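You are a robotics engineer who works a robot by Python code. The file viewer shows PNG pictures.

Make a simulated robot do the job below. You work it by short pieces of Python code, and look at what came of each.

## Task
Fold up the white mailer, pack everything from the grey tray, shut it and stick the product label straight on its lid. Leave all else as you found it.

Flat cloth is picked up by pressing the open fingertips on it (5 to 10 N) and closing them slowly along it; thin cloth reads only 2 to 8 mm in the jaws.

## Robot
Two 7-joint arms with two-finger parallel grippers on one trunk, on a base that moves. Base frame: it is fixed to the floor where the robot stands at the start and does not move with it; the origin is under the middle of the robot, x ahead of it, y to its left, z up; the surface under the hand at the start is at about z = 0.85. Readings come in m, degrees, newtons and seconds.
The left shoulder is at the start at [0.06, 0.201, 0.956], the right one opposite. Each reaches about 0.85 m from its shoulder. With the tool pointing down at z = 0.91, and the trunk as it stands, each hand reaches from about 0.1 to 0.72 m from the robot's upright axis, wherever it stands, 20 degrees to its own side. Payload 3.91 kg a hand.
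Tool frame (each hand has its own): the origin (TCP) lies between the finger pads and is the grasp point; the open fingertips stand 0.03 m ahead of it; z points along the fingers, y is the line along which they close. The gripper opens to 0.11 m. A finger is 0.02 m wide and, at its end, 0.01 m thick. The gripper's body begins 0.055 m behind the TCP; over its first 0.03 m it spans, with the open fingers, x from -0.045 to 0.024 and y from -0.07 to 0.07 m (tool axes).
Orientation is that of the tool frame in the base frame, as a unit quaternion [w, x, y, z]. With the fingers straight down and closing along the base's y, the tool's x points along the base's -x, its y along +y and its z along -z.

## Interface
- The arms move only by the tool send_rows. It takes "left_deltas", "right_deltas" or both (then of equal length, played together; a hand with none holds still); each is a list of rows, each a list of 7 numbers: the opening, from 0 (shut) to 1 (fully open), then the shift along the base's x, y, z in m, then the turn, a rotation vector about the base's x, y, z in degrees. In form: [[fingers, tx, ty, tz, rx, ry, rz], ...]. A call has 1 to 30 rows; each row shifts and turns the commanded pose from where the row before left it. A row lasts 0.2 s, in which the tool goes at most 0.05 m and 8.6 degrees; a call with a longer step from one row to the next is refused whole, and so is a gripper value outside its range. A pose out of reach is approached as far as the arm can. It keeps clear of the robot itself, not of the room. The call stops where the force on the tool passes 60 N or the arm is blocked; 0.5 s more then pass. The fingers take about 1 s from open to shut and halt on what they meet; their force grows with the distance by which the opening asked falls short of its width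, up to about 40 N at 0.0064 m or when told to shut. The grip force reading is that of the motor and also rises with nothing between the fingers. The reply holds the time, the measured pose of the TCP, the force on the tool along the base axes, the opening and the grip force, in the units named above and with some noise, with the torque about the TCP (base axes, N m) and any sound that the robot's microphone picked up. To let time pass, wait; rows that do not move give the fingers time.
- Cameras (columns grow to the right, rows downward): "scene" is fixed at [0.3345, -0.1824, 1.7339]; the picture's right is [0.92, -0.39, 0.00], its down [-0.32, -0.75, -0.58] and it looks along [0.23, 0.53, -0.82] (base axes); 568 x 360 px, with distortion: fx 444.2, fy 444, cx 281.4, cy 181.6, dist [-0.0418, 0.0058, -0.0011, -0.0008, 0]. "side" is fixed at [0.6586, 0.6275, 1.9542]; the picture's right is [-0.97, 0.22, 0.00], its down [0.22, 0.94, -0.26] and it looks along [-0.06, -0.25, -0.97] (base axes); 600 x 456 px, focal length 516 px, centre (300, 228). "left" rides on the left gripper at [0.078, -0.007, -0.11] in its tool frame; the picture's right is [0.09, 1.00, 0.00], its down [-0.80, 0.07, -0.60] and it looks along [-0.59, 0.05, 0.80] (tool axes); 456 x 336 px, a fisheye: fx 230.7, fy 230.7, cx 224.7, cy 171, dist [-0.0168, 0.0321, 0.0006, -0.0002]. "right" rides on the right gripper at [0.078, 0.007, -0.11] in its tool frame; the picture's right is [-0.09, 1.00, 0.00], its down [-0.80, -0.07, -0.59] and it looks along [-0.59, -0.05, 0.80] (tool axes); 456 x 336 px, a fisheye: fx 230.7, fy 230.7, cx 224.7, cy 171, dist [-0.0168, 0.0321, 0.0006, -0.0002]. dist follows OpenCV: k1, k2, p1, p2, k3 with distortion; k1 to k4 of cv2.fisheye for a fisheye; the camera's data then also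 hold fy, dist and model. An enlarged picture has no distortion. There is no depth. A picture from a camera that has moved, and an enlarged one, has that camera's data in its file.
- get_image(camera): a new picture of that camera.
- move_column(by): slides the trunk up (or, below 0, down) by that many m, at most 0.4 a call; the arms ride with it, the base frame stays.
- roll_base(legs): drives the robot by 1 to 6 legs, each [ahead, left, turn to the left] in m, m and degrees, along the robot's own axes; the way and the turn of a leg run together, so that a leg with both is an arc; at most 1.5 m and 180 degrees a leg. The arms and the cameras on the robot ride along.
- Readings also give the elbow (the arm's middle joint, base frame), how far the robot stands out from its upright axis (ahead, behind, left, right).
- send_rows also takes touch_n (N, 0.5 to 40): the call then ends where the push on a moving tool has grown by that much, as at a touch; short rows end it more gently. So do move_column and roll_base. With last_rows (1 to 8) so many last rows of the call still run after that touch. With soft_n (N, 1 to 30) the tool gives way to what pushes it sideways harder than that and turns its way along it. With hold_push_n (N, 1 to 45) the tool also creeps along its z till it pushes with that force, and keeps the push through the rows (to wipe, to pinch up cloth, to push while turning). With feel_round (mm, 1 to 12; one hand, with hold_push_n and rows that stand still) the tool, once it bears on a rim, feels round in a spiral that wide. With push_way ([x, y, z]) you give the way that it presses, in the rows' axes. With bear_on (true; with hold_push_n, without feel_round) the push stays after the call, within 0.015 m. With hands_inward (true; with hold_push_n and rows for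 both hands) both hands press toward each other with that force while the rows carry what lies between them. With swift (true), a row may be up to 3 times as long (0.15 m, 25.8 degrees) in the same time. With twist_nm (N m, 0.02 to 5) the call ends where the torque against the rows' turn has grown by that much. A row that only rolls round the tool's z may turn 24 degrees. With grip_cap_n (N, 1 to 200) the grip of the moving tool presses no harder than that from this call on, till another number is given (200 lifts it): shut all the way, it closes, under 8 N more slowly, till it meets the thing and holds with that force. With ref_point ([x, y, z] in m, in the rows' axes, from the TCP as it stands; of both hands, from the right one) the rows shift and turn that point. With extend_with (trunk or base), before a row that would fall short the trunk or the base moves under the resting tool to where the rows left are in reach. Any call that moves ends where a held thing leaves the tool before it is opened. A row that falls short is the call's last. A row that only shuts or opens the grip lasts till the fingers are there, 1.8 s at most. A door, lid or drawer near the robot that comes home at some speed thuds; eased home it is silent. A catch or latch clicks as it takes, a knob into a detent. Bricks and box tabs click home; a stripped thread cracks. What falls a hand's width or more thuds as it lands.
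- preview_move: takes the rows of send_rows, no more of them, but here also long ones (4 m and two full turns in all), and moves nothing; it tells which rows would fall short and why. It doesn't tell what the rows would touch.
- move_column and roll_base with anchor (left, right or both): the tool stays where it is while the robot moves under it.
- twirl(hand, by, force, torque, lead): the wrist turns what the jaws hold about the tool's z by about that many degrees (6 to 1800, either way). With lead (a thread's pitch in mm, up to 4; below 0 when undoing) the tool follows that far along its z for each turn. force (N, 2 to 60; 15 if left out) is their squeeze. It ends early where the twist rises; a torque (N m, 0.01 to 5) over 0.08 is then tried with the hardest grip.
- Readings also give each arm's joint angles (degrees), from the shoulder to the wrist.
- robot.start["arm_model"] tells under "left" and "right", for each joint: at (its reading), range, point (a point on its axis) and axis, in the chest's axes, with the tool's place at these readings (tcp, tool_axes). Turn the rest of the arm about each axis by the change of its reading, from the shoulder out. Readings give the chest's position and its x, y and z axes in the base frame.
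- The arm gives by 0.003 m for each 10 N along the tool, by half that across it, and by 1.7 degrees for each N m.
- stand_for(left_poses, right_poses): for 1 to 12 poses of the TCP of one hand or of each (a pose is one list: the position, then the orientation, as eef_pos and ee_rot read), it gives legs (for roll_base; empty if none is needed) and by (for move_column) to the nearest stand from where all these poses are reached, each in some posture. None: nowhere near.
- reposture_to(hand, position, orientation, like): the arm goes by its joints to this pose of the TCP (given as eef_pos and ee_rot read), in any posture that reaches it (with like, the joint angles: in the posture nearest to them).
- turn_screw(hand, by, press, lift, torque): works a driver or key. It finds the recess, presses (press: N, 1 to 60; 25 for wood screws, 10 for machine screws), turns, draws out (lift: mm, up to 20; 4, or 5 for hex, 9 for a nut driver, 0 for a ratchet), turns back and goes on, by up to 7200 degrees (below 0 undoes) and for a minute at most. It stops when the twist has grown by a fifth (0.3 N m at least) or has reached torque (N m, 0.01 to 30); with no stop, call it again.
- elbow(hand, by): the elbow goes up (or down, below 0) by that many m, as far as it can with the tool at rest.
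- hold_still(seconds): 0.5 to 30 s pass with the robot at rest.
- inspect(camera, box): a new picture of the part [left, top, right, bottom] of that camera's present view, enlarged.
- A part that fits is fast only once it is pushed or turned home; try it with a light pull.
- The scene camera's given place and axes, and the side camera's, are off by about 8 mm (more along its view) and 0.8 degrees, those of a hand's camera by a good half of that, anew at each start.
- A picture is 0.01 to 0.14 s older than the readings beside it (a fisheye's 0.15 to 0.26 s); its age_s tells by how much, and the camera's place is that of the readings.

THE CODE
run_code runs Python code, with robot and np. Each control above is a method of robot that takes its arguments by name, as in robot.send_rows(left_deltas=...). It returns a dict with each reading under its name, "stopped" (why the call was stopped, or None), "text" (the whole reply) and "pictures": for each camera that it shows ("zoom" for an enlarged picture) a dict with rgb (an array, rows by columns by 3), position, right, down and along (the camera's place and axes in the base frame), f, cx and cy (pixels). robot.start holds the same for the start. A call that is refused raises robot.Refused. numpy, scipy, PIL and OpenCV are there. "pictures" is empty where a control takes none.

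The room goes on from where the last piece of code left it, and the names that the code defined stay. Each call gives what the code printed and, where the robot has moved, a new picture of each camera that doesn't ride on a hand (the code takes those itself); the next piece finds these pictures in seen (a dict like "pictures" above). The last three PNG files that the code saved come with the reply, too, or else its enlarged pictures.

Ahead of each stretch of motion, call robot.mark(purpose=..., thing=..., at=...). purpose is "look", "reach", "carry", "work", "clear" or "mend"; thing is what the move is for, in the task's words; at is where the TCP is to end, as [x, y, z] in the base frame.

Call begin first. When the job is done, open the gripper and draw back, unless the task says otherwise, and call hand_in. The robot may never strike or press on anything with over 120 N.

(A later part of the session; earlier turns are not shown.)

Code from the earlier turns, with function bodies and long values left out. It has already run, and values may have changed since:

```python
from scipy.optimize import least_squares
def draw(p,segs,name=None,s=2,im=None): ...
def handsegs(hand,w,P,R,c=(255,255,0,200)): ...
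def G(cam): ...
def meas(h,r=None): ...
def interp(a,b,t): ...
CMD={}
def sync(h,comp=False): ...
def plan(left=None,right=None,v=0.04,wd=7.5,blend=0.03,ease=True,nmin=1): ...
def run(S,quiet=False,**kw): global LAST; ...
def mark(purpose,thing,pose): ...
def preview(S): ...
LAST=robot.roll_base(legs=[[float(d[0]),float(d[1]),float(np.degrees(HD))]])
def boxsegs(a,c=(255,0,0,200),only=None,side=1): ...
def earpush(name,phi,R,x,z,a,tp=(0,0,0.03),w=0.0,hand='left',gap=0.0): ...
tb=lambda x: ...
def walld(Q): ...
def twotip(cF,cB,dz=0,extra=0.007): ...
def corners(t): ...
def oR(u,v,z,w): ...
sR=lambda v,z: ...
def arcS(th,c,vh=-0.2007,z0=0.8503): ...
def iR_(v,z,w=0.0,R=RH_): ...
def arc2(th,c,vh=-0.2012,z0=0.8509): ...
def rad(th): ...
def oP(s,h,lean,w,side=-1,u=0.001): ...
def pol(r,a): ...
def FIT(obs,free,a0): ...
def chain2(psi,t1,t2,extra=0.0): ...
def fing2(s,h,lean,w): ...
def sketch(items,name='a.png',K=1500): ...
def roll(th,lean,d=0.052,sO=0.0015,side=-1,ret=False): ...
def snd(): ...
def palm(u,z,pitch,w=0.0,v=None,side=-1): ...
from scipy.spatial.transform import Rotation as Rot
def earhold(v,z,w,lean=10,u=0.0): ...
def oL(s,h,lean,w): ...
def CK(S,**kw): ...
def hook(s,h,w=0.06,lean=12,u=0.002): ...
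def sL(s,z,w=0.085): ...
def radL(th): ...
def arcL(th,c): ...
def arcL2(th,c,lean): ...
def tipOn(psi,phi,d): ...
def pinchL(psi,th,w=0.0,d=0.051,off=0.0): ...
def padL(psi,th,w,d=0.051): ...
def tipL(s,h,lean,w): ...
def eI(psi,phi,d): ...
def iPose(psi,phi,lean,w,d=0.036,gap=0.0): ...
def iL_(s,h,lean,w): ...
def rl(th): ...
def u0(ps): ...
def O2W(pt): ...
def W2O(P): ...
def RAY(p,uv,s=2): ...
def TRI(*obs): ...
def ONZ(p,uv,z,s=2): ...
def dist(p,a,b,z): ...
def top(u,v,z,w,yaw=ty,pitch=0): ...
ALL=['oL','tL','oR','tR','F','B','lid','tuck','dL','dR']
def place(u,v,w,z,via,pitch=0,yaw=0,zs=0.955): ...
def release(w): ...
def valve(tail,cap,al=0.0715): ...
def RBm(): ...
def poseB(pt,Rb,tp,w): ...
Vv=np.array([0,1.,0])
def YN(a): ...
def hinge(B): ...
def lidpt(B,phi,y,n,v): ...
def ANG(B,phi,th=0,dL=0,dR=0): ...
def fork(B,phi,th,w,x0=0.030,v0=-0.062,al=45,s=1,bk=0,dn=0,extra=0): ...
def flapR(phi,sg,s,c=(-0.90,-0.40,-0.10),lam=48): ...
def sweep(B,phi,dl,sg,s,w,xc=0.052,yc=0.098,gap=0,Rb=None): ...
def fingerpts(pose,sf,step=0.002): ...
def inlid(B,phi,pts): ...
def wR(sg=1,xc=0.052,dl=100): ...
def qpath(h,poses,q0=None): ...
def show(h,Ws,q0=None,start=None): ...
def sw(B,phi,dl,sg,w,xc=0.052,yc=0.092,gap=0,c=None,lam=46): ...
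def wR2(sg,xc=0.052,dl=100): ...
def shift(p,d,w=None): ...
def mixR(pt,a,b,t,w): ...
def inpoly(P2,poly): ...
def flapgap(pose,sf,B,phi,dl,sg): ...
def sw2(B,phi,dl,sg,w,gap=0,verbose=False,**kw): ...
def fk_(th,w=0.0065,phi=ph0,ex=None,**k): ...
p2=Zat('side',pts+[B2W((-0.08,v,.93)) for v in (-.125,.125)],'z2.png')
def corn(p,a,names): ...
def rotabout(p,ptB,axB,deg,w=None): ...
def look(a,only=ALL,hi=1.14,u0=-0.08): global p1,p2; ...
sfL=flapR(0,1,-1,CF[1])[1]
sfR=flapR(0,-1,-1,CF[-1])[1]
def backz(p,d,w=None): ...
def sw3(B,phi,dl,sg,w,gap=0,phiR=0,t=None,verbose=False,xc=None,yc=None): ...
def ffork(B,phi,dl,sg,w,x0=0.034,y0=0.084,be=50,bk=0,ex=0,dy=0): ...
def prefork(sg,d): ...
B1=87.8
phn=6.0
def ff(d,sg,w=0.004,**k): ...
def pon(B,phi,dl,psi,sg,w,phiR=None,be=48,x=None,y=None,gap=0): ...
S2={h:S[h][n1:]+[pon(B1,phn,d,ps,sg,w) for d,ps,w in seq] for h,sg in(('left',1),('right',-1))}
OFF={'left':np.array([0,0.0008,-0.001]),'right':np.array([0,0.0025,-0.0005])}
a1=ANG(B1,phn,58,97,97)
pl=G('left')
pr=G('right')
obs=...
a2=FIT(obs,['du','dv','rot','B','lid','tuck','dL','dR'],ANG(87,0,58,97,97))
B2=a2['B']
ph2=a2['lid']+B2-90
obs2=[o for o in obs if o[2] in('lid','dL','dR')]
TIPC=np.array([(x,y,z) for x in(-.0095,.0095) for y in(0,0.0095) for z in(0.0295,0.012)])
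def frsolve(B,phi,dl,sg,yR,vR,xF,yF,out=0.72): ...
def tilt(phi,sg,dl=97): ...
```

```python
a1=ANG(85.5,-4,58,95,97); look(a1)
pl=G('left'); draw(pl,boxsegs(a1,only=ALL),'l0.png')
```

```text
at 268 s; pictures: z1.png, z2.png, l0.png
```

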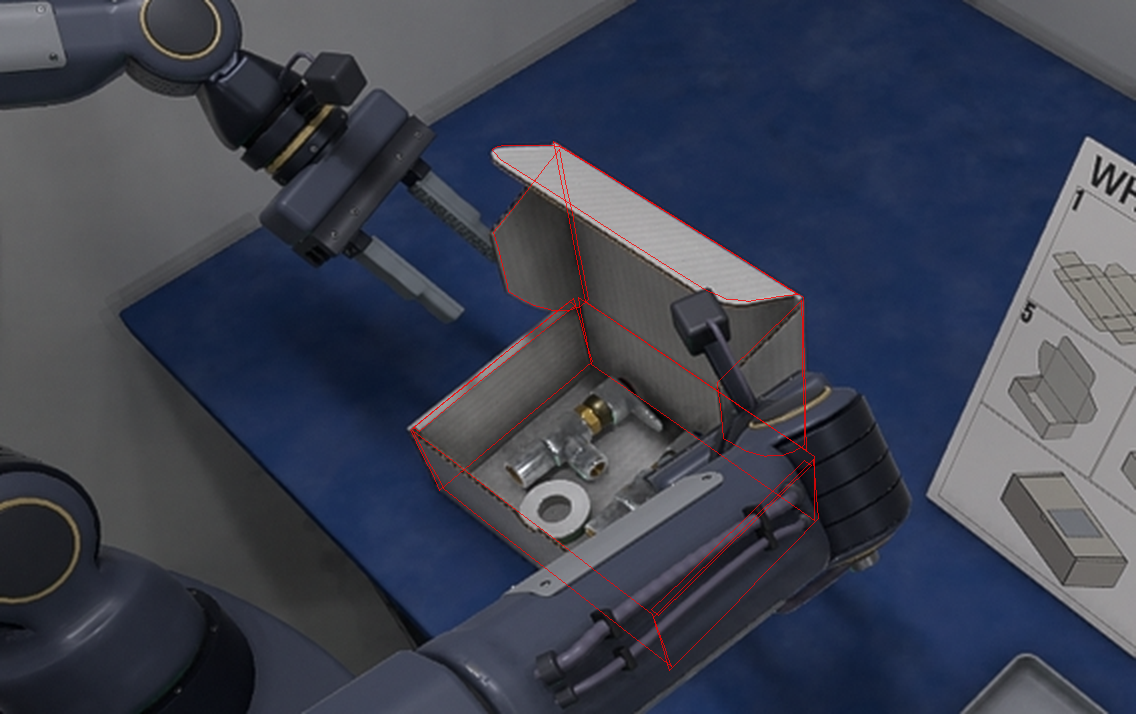

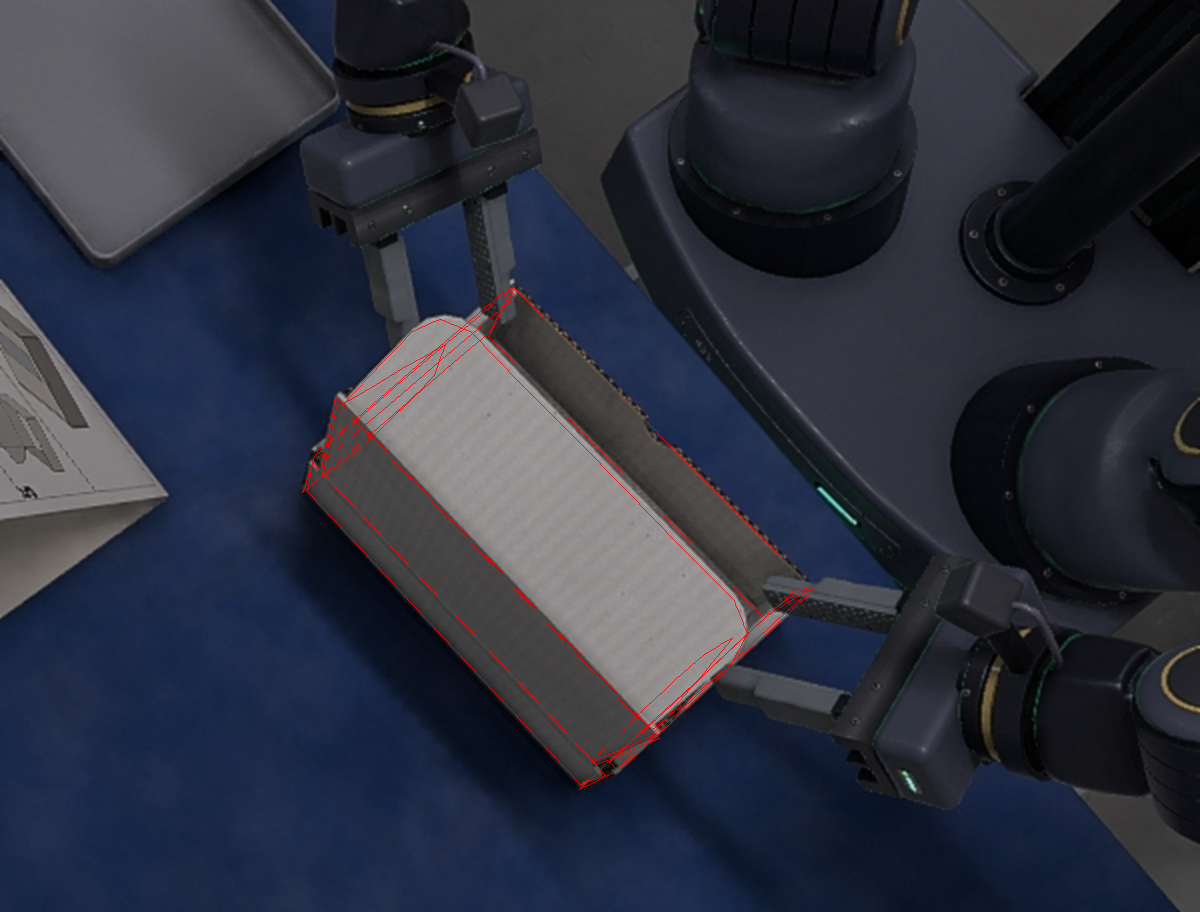

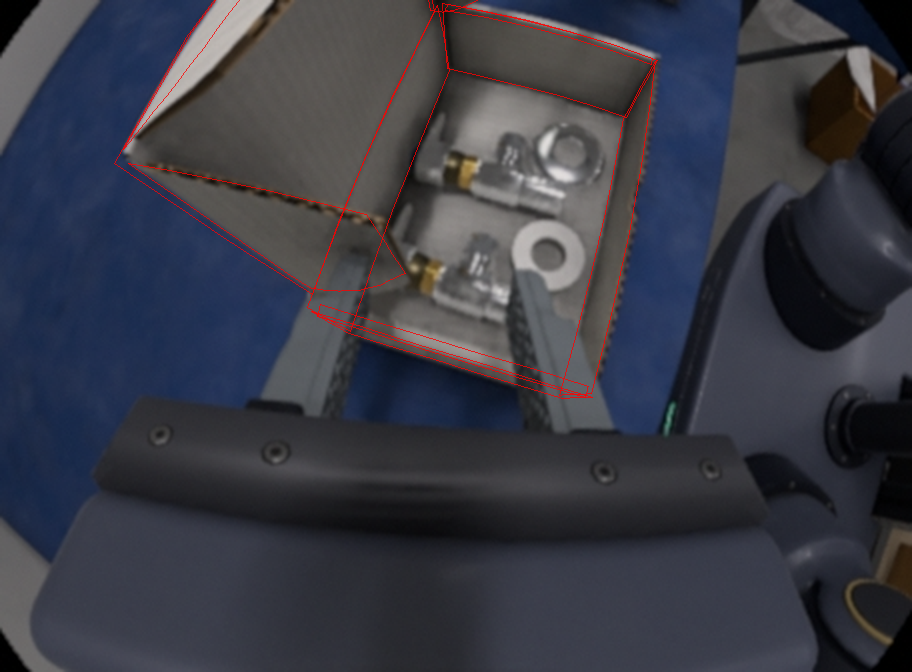

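```python
B1=85.7; ph1=-3.7
def Fat(sg,R,n,v,y,w,phi=ph1,B=B1):
    sf=sfL if sg>0 else sfR
    return poseB(lidpt(B,phi,y,n,sg*v),RBm().T@R,(0,sf*(w/2+0.005),0.03),w)
W={}
for h,sg in(('left',1),('right',-1)):
    c=CMD[h]; T=tilt(4,sg)
    W[h]=[Fat(sg,interp(c,T,0.45)[1],0.102,0.138,0.088,0.046),Fat(sg,interp(c,T,0.85)[1],0.074,0.180,0.090,0.05),Fat(sg,T[1],0.044,0.182,0.092,0.066),Fat(sg,T[1],0.036,0.168,0.093,0.076)]
    print(np.round(inlid(B1,ph1,fingerpts(c,sfL if sg>0 else sfR))[0],3))
S=plan(left=W['left'],right=W['right'],v=0.022,wd=8,blend=0.012)
for i in range(len(S['left'])):
    p=S['left'][i]
    out=[]
    for d in (44,56,70,85):
        out.append((d,round(flapgap(p,-sfL,B1,ph1,d,1)[0],3),round(flapgap(p,sfL,B1,ph1,d,1)[0],3)))
    print(i,tb(p),round(p[2],3),out)
print(CK(S,ang=ANG(B1,ph1,58,50,50)))
```

```text
[0.089 0.114 0.126]
[ 0.089  0.114 -0.122]
0 [0.0073 0.1156 1.0208] 0.046 [(44, np.float64(-0.045), np.float64(-0.084)), (56, np.float64(-0.035), 1), (70, np.float64(-0.021), 1), (85, np.float64(-0.006), 1)]
1 [0.0123 0.1281 1.0262] 0.046 [(44, np.float64(-0.035), 1), (56, np.float64(-0.025), 1), (70, np.float64(-0.011), 1), (85, np.float64(0.005), 1)]
2 [0.02   0.1422 1.0305] 0.047 [(44, np.float64(-0.023), 1), (56, np.float64(-0.012), 1), (70, np.float64(0.002), 1), (85, np.float64(0.017), 1)]
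3 [0.0322 0.158  1.0327] 0.048 [(44, np.float64(-0.006), 1), (56, np.float64(0.006), 1), (70, np.float64(0.019), 1), (85, np.float64(0.031), 1)]
4 [0.0469 0.1709 1.0349] 0.052 [(44, np.float64(0.012), 1), (56, np.float64(0.023), 1), (70, np.float64(0.034), 1), (85, np.float64(0.041), np.float64(0.064))]
5 [0.067  0.1709 1.0375] 0.061 [(44, np.float64(0.026), 1), (56, np.float64(0.033), 1), (70, np.float64(0.039), np.float64(0.049)), (85, np.float64(0.041), np.float64(0.056))]
6 [0.0851 0.1624 1.0404] 0.071 [(44, np.float64(0.034), np.float64(0.008)), (56, np.float64(0.036), np.float64(0.021)), (70, np.float64(0.044), np.float64(0.037)), (85, 1, np.float64(0.051))]
7 [0.0915 0.1543 1.0417] 0.076 [(44, np.float64(0.034), np.float64(0.002)), (56, np.float64(0.041), np.float64(0.017)), (70, 1, np.float64(0.032)), (85, 1, np.float64(0.044))]
8 rows {'left -ikerr': (-0.0002, 7), 'left jmargin': (39.2807, (0, 4)), 'left wall': (0.0562, 6), 'left stand': (0.3387, 7), 'left table': (0.1595, 0), 'left dL': (0.0014, 2), 'right -ikerr': (-0.0002, 7), 'right jmargin': (21.9559, (6, 6)), 'right wall': (0.4734, 7), 'right stand': (0.1165, 7), 'right table': (0.1599, 0), 'right dR': (0.0015, 2), 'hand-hand': (0.2028, 0), 'arm-arm': (0.2928, 7)}
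{'left': array([14, 15, 17, 88, 22, 71, 59]), 'right': array([-15,  25, -33,  73,  39,  93,  39])}
at 268 s; pictures: none, as the robot has not moved
```

```python
mark('reach','mailer lid: dust flaps and back of the lid',S['right'][-1])
r=run(S); sync('left'); sync('right')
a1=ANG(B1,ph1,58,50,50); look(a1)
pl=G('left'); draw(pl,boxsegs(a1,only=['lid','dL','oL','tL']),'l0.png')
```

```text
t 269.9 stopped: None | left joints allow a turn about the tool's z of: [290.0, -120.0] | right joints allow a turn about the tool's z of: [140.0, -220.0]
left tipB [0.0911 0.153  1.043 ] F [-0.4 -0.   0.5] T [ 0.01  0.03 -0.04] w 0.0761 gf 0.0 err mm [-0.4 -1.3  1.3] 0.3deg elb [-0.232  0.384  1.257] q [14 14 16 88 23 71 59]
right tipB [ 0.0915 -0.1543  1.0415] F [-0.8 -0.   0.2] T [ 0.04 -0.01  0.04] w 0.076 gf 0.1 err mm [-0.2 -0.  -0.2] 0.3deg elb [-0.218 -0.222  1.258] q [-16  25 -36  74  40  93  38]
at 270 s; pictures: scene, side, z1.png, z2.png, l0.png
```

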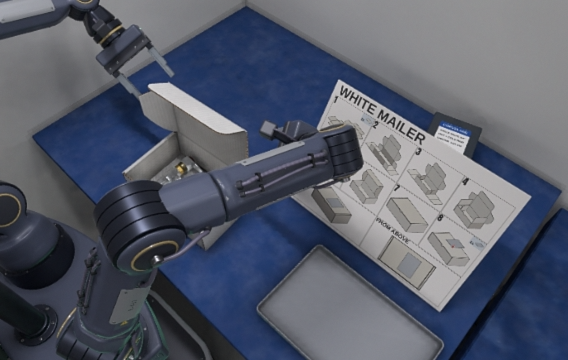

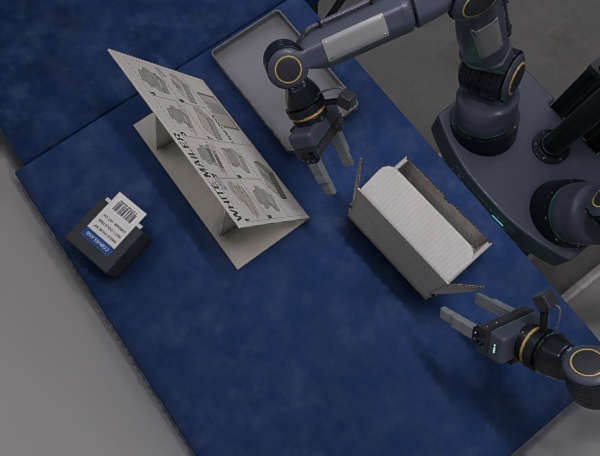

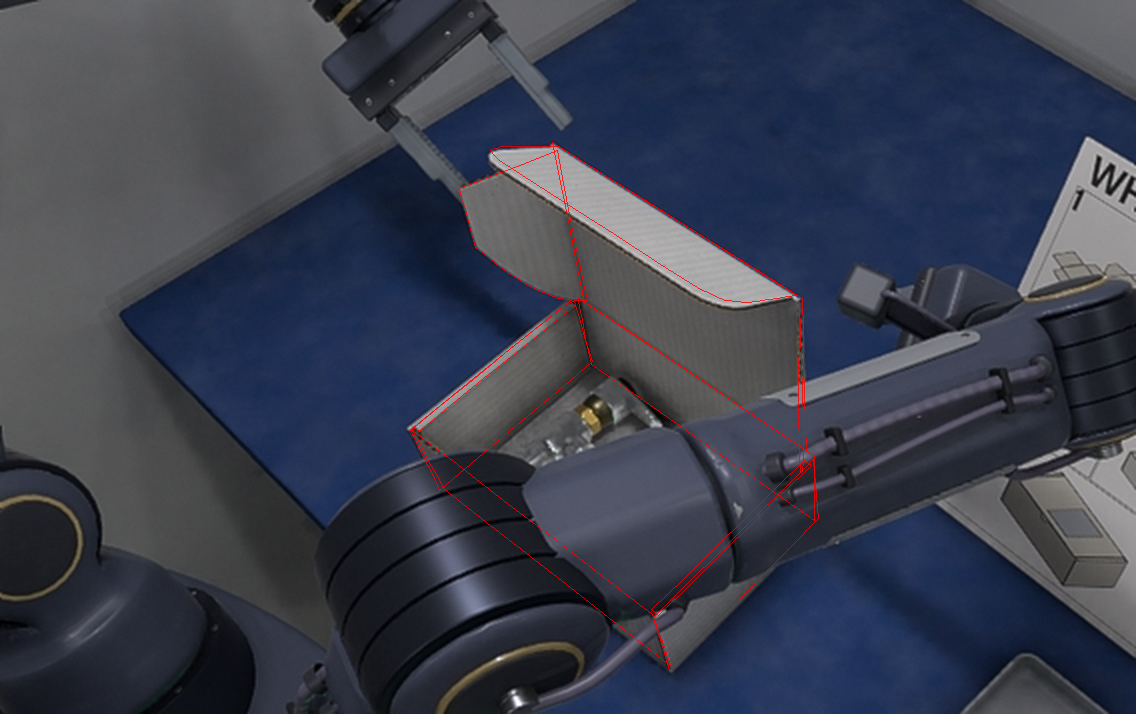

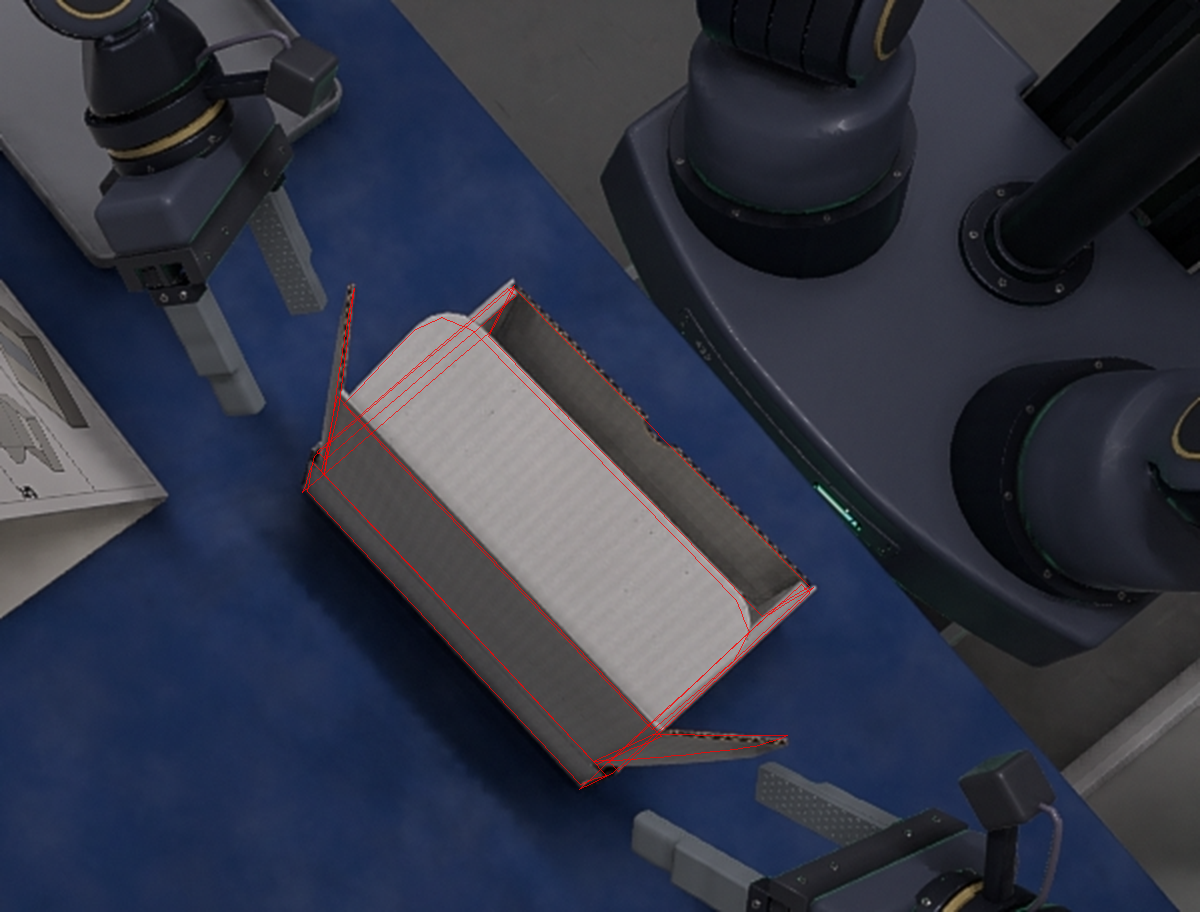

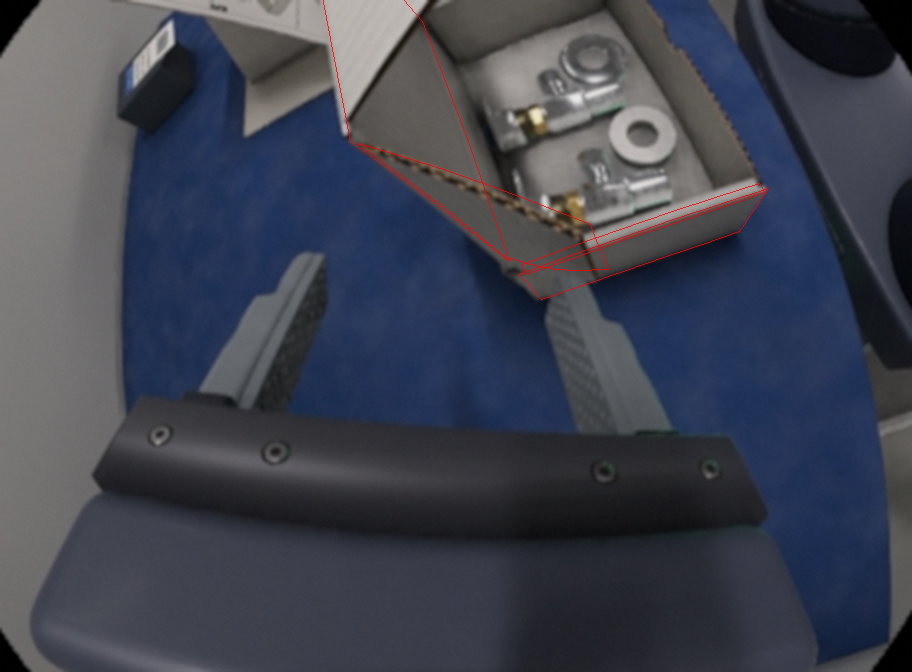

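```python
def sw4(B,phi,dl,sg,w,R,xc=0.048,yc=0.096):
    sf=sfL if sg>0 else sfR
    p=sweep(B,phi,dl,sg,-1,w,xc,yc,0,Rb=(RBm().T@R,sf)); g,xy,m=flapgap(p,sf,B,phi,dl,sg)
    return shift(p,-g*m)
sch=[(48,-3,0.076),(57,-2,0.077),(66,0,0.078),(75,2,0.078),(84,3,0.076),(91,4,0.068),(95,4,0.060)]
phs=[4,8,13,19,25]
S={}
for h,sg in(('left',1),('right',-1)):
    T=tilt(4,sg); S[h]=[sw4(86.5,ph,d,sg,w,T[1]) for d,ph,w in sch]+[tilt(p,sg) for p in phs]
st=[(86.5,ph,d) for d,ph,w in sch]+[(np.interp(p,[4,15],[87.5,90]),p,97) for p in phs]
for i,p in enumerate(S['left']):
    q=inlid(86,-3,fingerpts(p,-sfL)); print(st[i],tb(p),round(p[2],3),'R vs lid at -3:',np.round(q[np.argmax(q[:,1])],3))
print(CK(S,ang=lambda i:ANG(st[i][0],st[i][1],60,st[i][2],st[i][2]),skip=('dL','dR','lid')))
```

```text
(86.5, -3, 48) [0.0973 0.1378 1.044 ] 0.076 R vs lid at -3: [ 0.207 -0.021  0.186]
(86.5, -2, 57) [0.0896 0.1321 1.044 ] 0.077 R vs lid at -3: [ 0.207 -0.013  0.18 ]
(86.5, 0, 66) [0.0812 0.1251 1.0431] 0.078 R vs lid at -3: [ 0.206 -0.005  0.173]
(86.5, 2, 75) [0.0739 0.1182 1.0415] 0.078 R vs lid at -3: [0.204 0.002 0.166]
(86.5, 3, 84) [0.0686 0.1114 1.0401] 0.076 R vs lid at -3: [0.202 0.008 0.16 ]
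(86.5, 4, 91) [0.0622 0.1069 1.0374] 0.068 R vs lid at -3: [0.197 0.017 0.157]
(86.5, 4, 95) [0.0584 0.1047 1.0357] 0.06 R vs lid at -3: [0.193 0.024 0.156]
(np.float64(87.5), 4, 97) [0.0559 0.1028 1.0352] 0.058 R vs lid at -3: [0.192 0.028 0.154]
(np.float64(88.4090909090909), 8, 97) [0.0474 0.1028 1.033 ] 0.056 R vs lid at -3: [0.189 0.041 0.154]
(np.float64(89.54545454545455), 13, 97) [0.0372 0.1028 1.0296] 0.055 R vs lid at -3: [0.185 0.056 0.154]
(np.float64(90.0), 19, 97) [0.0266 0.1029 1.0244] 0.053 R vs lid at -3: [0.179 0.072 0.154]
(np.float64(90.0), 25, 97) [0.0173 0.103  1.0183] 0.052 R vs lid at -3: [0.171 0.087 0.155]
12 rows {'left -ikerr': (-0.0002, 2), 'left jmargin': (39.1468, (11, 4)), 'left wall': (0.0587, 0), 'left stand': (0.307, 5), 'left table': (0.1422, 11), 'right -ikerr': (-0.0001, 5), 'right jmargin': (23.3153, (0, 6)), 'right wall': (0.4691, 0), 'right stand': (0.1188, 0), 'right table': (0.1422, 11), 'hand-hand': (0.1685, 9), 'arm-arm': (0.2928, 11), 'left tuck': (0.007, 7), 'right tuck': (0.007, 7)}
{'left': array([ 11,   0,  20, 113,  30,  51,  45]), 'right': array([-28,   6, -35, 103,  34,  69,  28])}
at 270 s; pictures: none, as the robot has not moved
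```

```python
mark('work','mailer lid',tilt(52,-1))
r=run({h:S[h][:10] for h in S})
a1=ANG(89.5,13,60,97,97); look(a1)
pl=G('left'); pr=G('right')
draw(pl,boxsegs(a1,only=['lid','dL','oL','tL']),'l0.png'); draw(pr,boxsegs(a1,only=['lid','dR','oR','tR']),'r0.png')
```

```text
t 272.8 stopped: None | left joints allow a turn about the tool's z of: [230.0, -110.0] | right joints allow a turn about the tool's z of: [140.0, -210.0]
left tipB [0.0362 0.1038 1.0297] F [1.1 2.3 2.1] T [ 0.   -0.04  0.02] w 0.0547 gf 0.9 err mm [-1.2  0.9  0.2] 0.4deg elb [-0.278  0.376  1.273] q [ 10   5  19 105  26  57  56]
right tipB [ 0.0376 -0.1045  1.0295] F [ 1.  -1.2  0.3] T [-0.01  0.03  0.06] w 0.0591 gf 0.0 err mm [ 0.5 -1.6 -0. ] 0.2deg elb [-0.294 -0.233  1.281] q [-26  12 -34  94  35  77  36]
at 273 s; pictures: scene, side, z2.png, l0.png, r0.png
```

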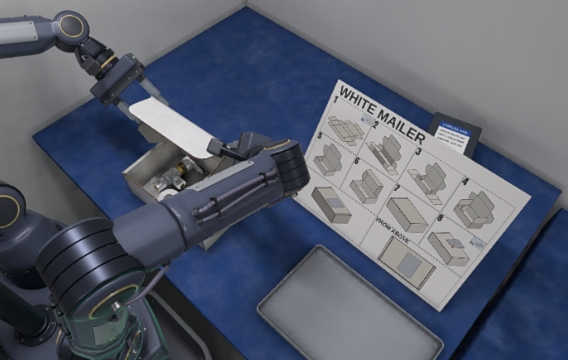

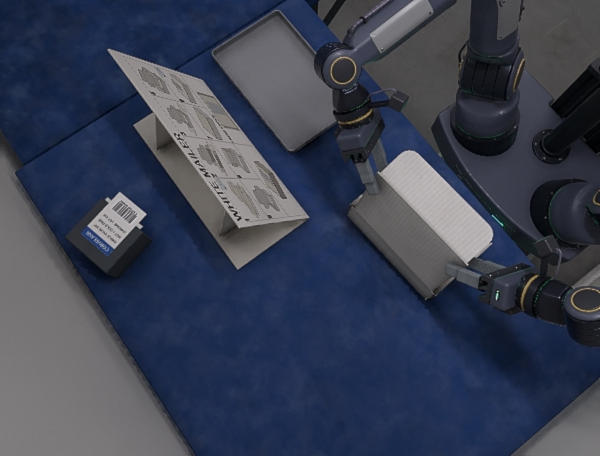

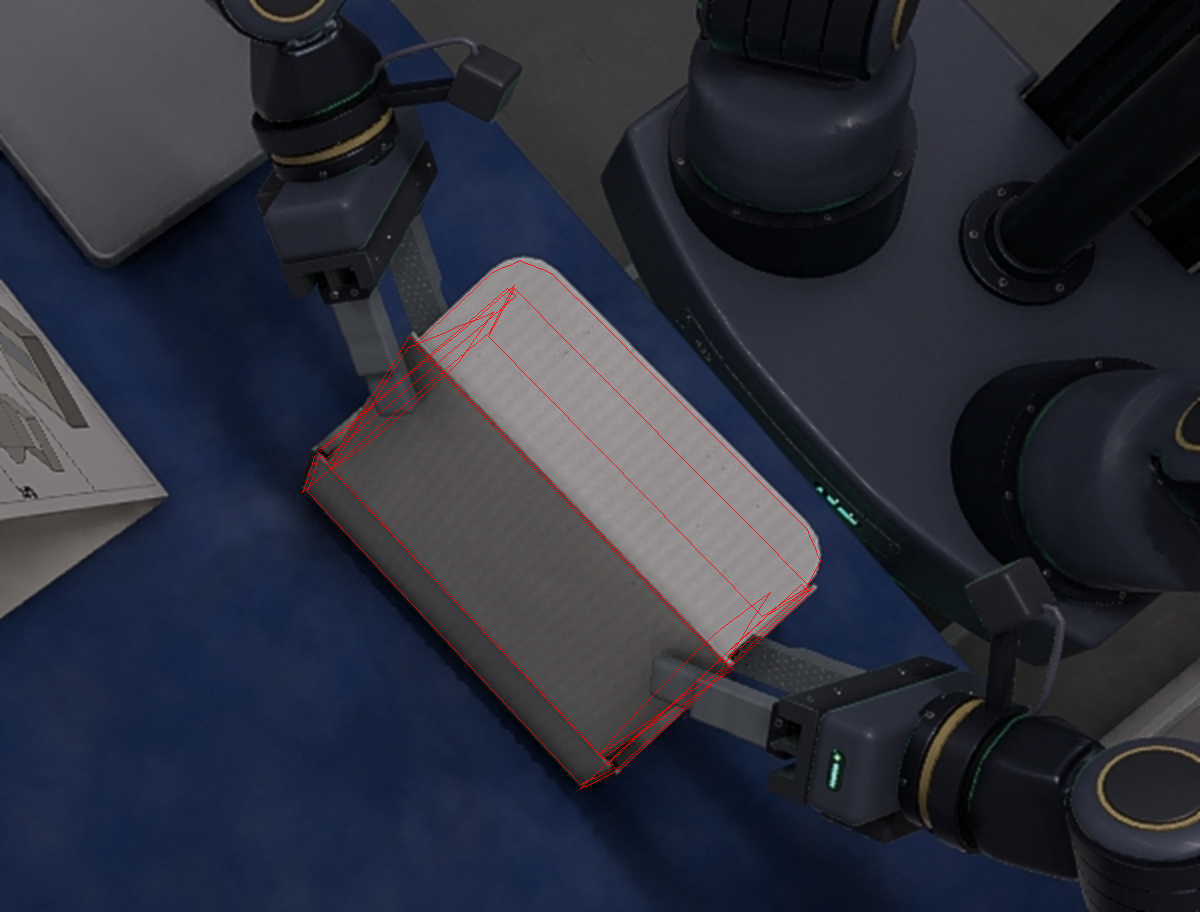

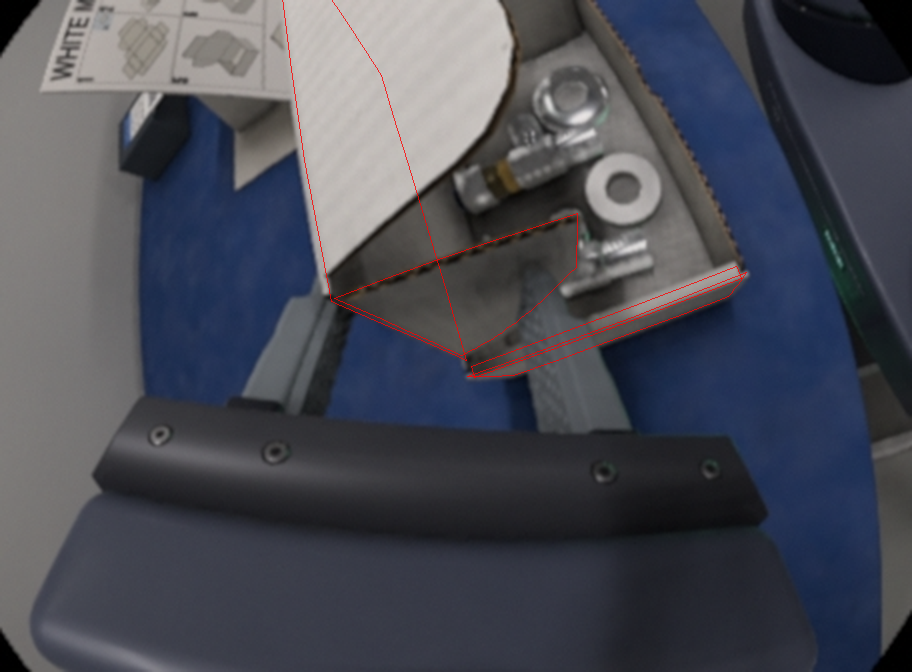

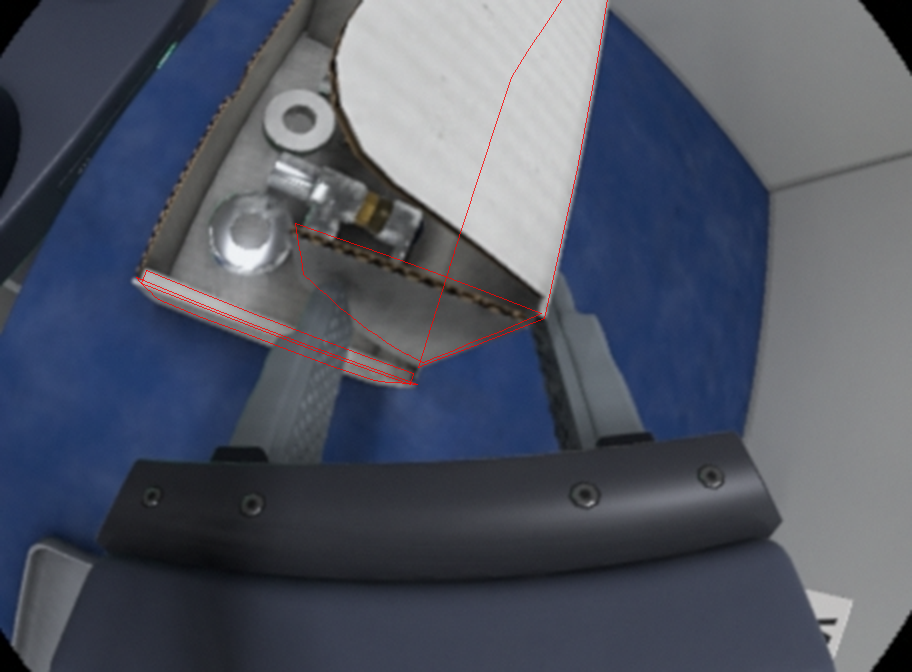

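```python
WK=CMD['left'][2]; print(WK,CMD['right'][2])
def tiltw(phi,sg,dl=97):
    t=np.clip((phi-4)/48,0,1.2); xs=0.048
    for _ in range(4):
        p=frsolve(np.interp(phi,[4,15],[87.5,90]),phi,dl,sg,0.120-0.010*t,0.091,xs,0.096+0.010*t); xs+=(WK-p[2])
    return (p[0],p[1],WK),xs
phs=[16,22,28,34,40,45,49,52]
S={h:[tiltw(p,sg)[0] for p in phs] for h,sg in(('left',1),('right',-1))}
S['right']=[shift(p,(0,0.001,0)) for p in S['right']]
print([round(tiltw(p,1)[1],4) for p in phs])
print(CK(S,ang=lambda i:ANG(90,phs[i],60,97,97),skip=('dL','dR','lid')))
print(fingerpts(S['left'][-1],sfL)[:,2].min()); print(preview(S))
```

```text
0.054899378569320964 0.05489937856932104
[np.float64(0.047), np.float64(0.048), np.float64(0.0489), np.float64(0.0497), np.float64(0.0504), np.float64(0.051), np.float64(0.0513), np.float64(0.0516)]
8 rows {'left -ikerr': (-0.0, 7), 'left jmargin': (19.3036, (7, 4)), 'left wall': (0.0695, 0), 'left stand': (0.319, 0), 'left table': (0.0966, 7), 'left tuck': (0.0086, 0), 'right -ikerr': (-0.0001, 0), 'right jmargin': (29.1551, (7, 4)), 'right wall': (0.5536, 0), 'right stand': (0.1858, 0), 'right table': (0.0966, 7), 'right tuck': (0.0082, 0), 'hand-hand': (0.1655, 0), 'arm-arm': (0.2928, 7)}
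{'left': array([  9,  -8,  15, 133,  51,  34,  13]), 'right': array([-26,  -5, -36, 123,  40,  52,   5])}
0.9466224913665395
preview: every row is in reach
None
at 273 s; pictures: scene, side
```

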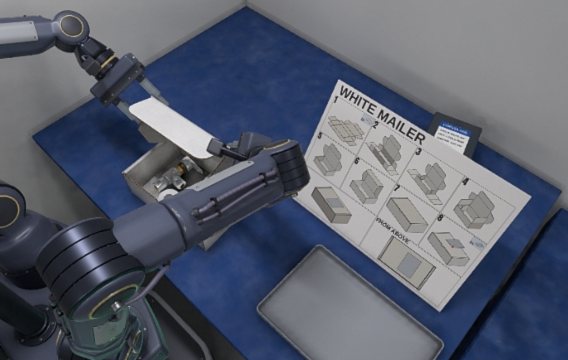

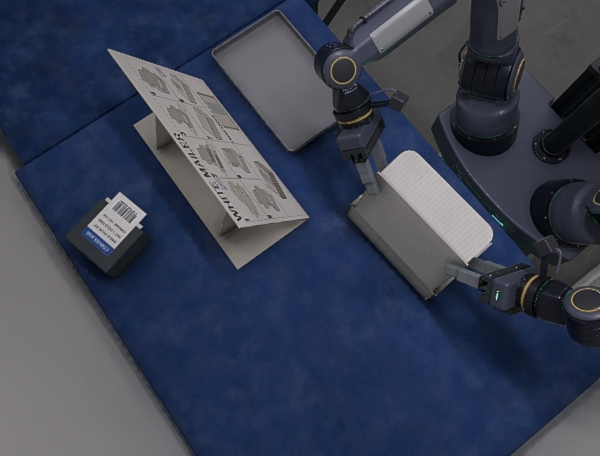

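```python
r=run({h:S[h][:4] for h in S})
a1=ANG(90,34,60,97,97); look(a1)
pl=G('left'); draw(pl,boxsegs(a1,only=['lid','dL','oL','tL']),'l0.png')
```

```text
t 274.1 stopped: None | left joints allow a turn about the tool's z of: [210.0, -130.0] | right joints allow a turn about the tool's z of: [150.0, -190.0]
left tipB [0.0007 0.1034 1.0068] F [1.  2.2 0.6] T [0.02 0.02 0.03] w 0.0546 gf 0.7 err mm [-1.   1.1 -0.1] 0.4deg elb [-0.331  0.373  1.274] q [ 11  -4  18 120  35  46  38]
right tipB [ 0.0011 -0.1015  1.0053] F [ 0.2 -2.4  0.8] T [ 0.01 -0.    0.02] w 0.0552 gf 1.5 err mm [-0.6 -0.3 -1.6] 0.3deg elb [-0.35  -0.257  1.277] q [-27   1 -33 110  34  63  23]
at 274 s; pictures: scene, side, z1.png, z2.png, l0.png
```

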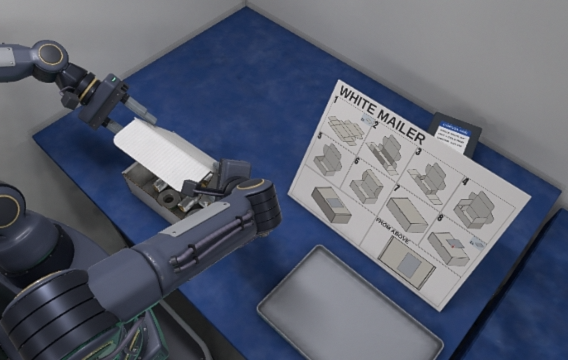

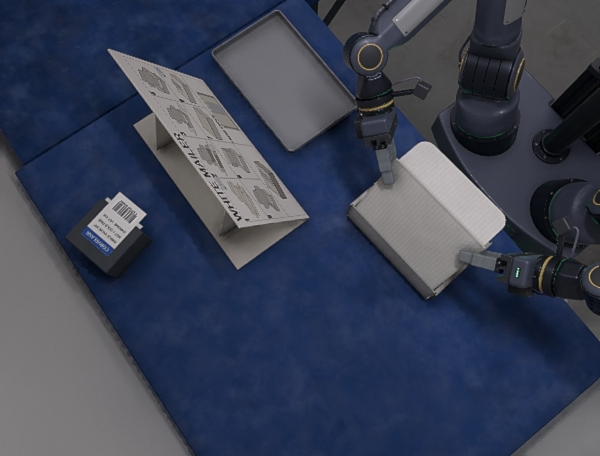

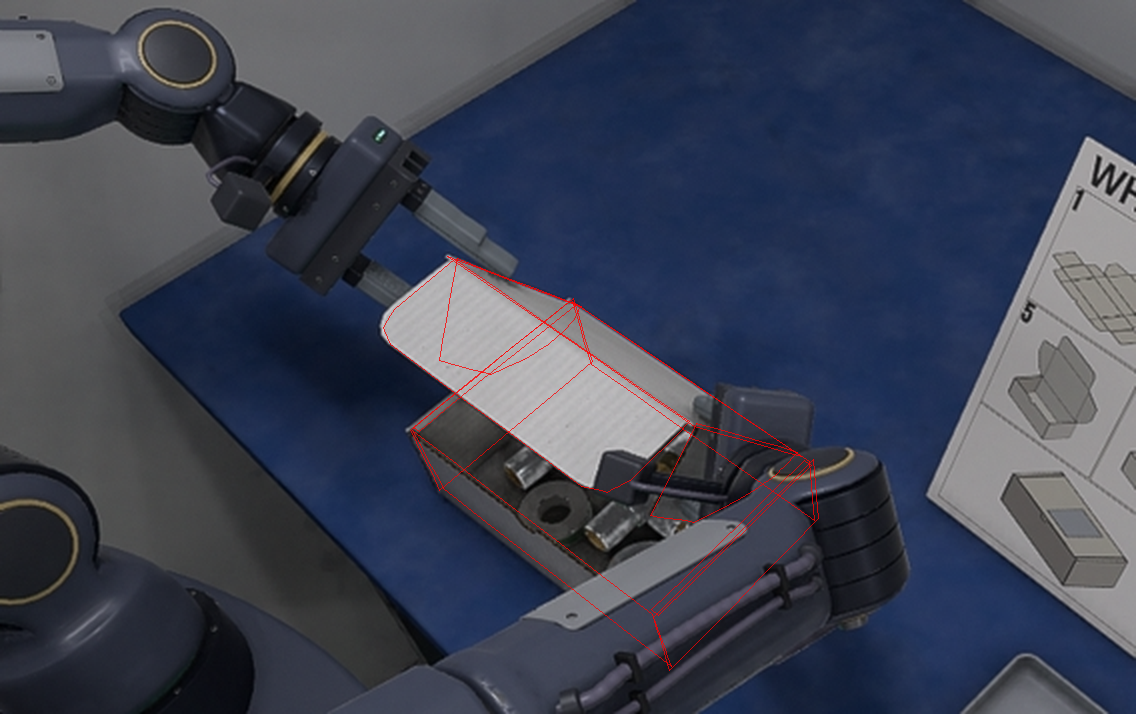

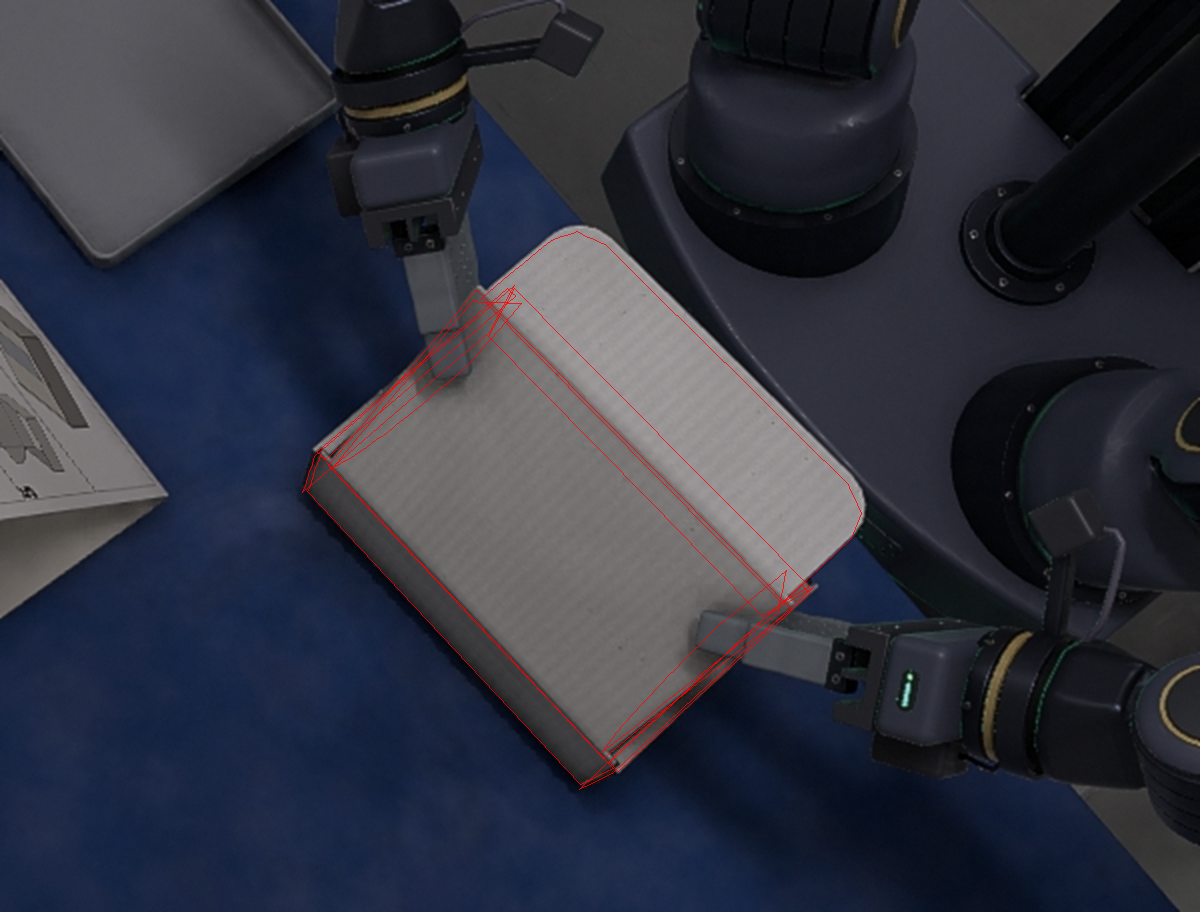

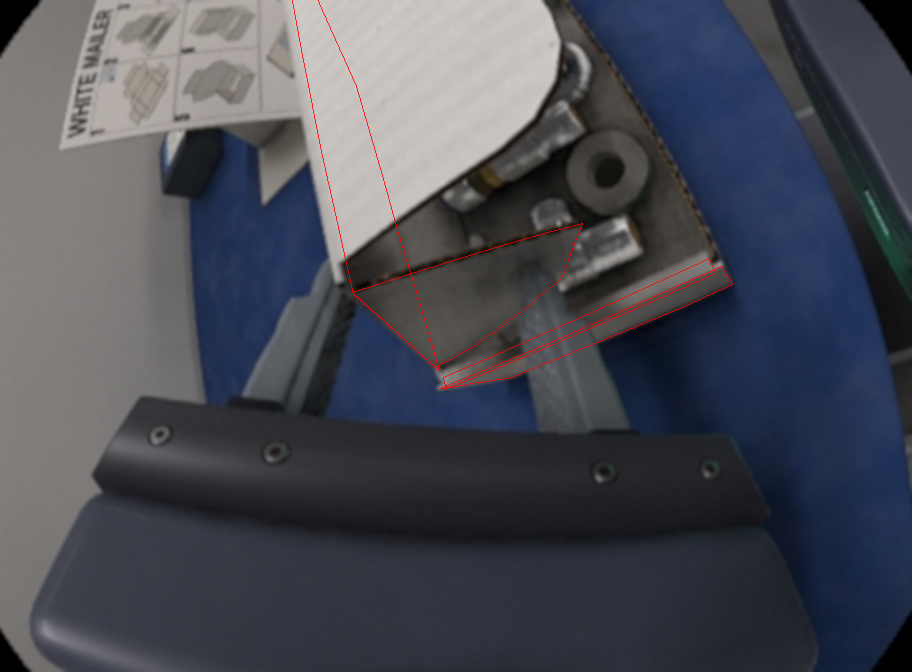

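```python
r=run({h:S[h][4:] for h in S})
a1=ANG(90,52,60,97,97); look(a1)
pr=G('right'); draw(pr,boxsegs(a1,only=['lid','dR','oR','tR','F','tuck']),'r0.png')
```

```text
t 275.3 stopped: None | left joints allow a turn about the tool's z of: [190.0, -160.0] | right joints allow a turn about the tool's z of: [160.0, -180.0]
left tipB [-0.02    0.1038  0.9787] F [0.4 0.9 2.1] T [-0.04 -0.03  0.04] w 0.0548 gf 1.0 err mm [-0.5  1.6  0.5] 0.4deg elb [-0.362  0.367  1.274] q [  9  -9  14 133  50  34  14]
right tipB [-0.0187 -0.103   0.9797] F [-1.  -1.3 -0.1] T [-0.01  0.    0.01] w 0.0552 gf 0.0 err mm [ 1.  -1.8  1.6] 0.3deg elb [-0.385 -0.268  1.271] q [-26  -4 -35 122  40  53   6]
at 275 s; pictures: scene, side, z1.png, z2.png, r0.png
```

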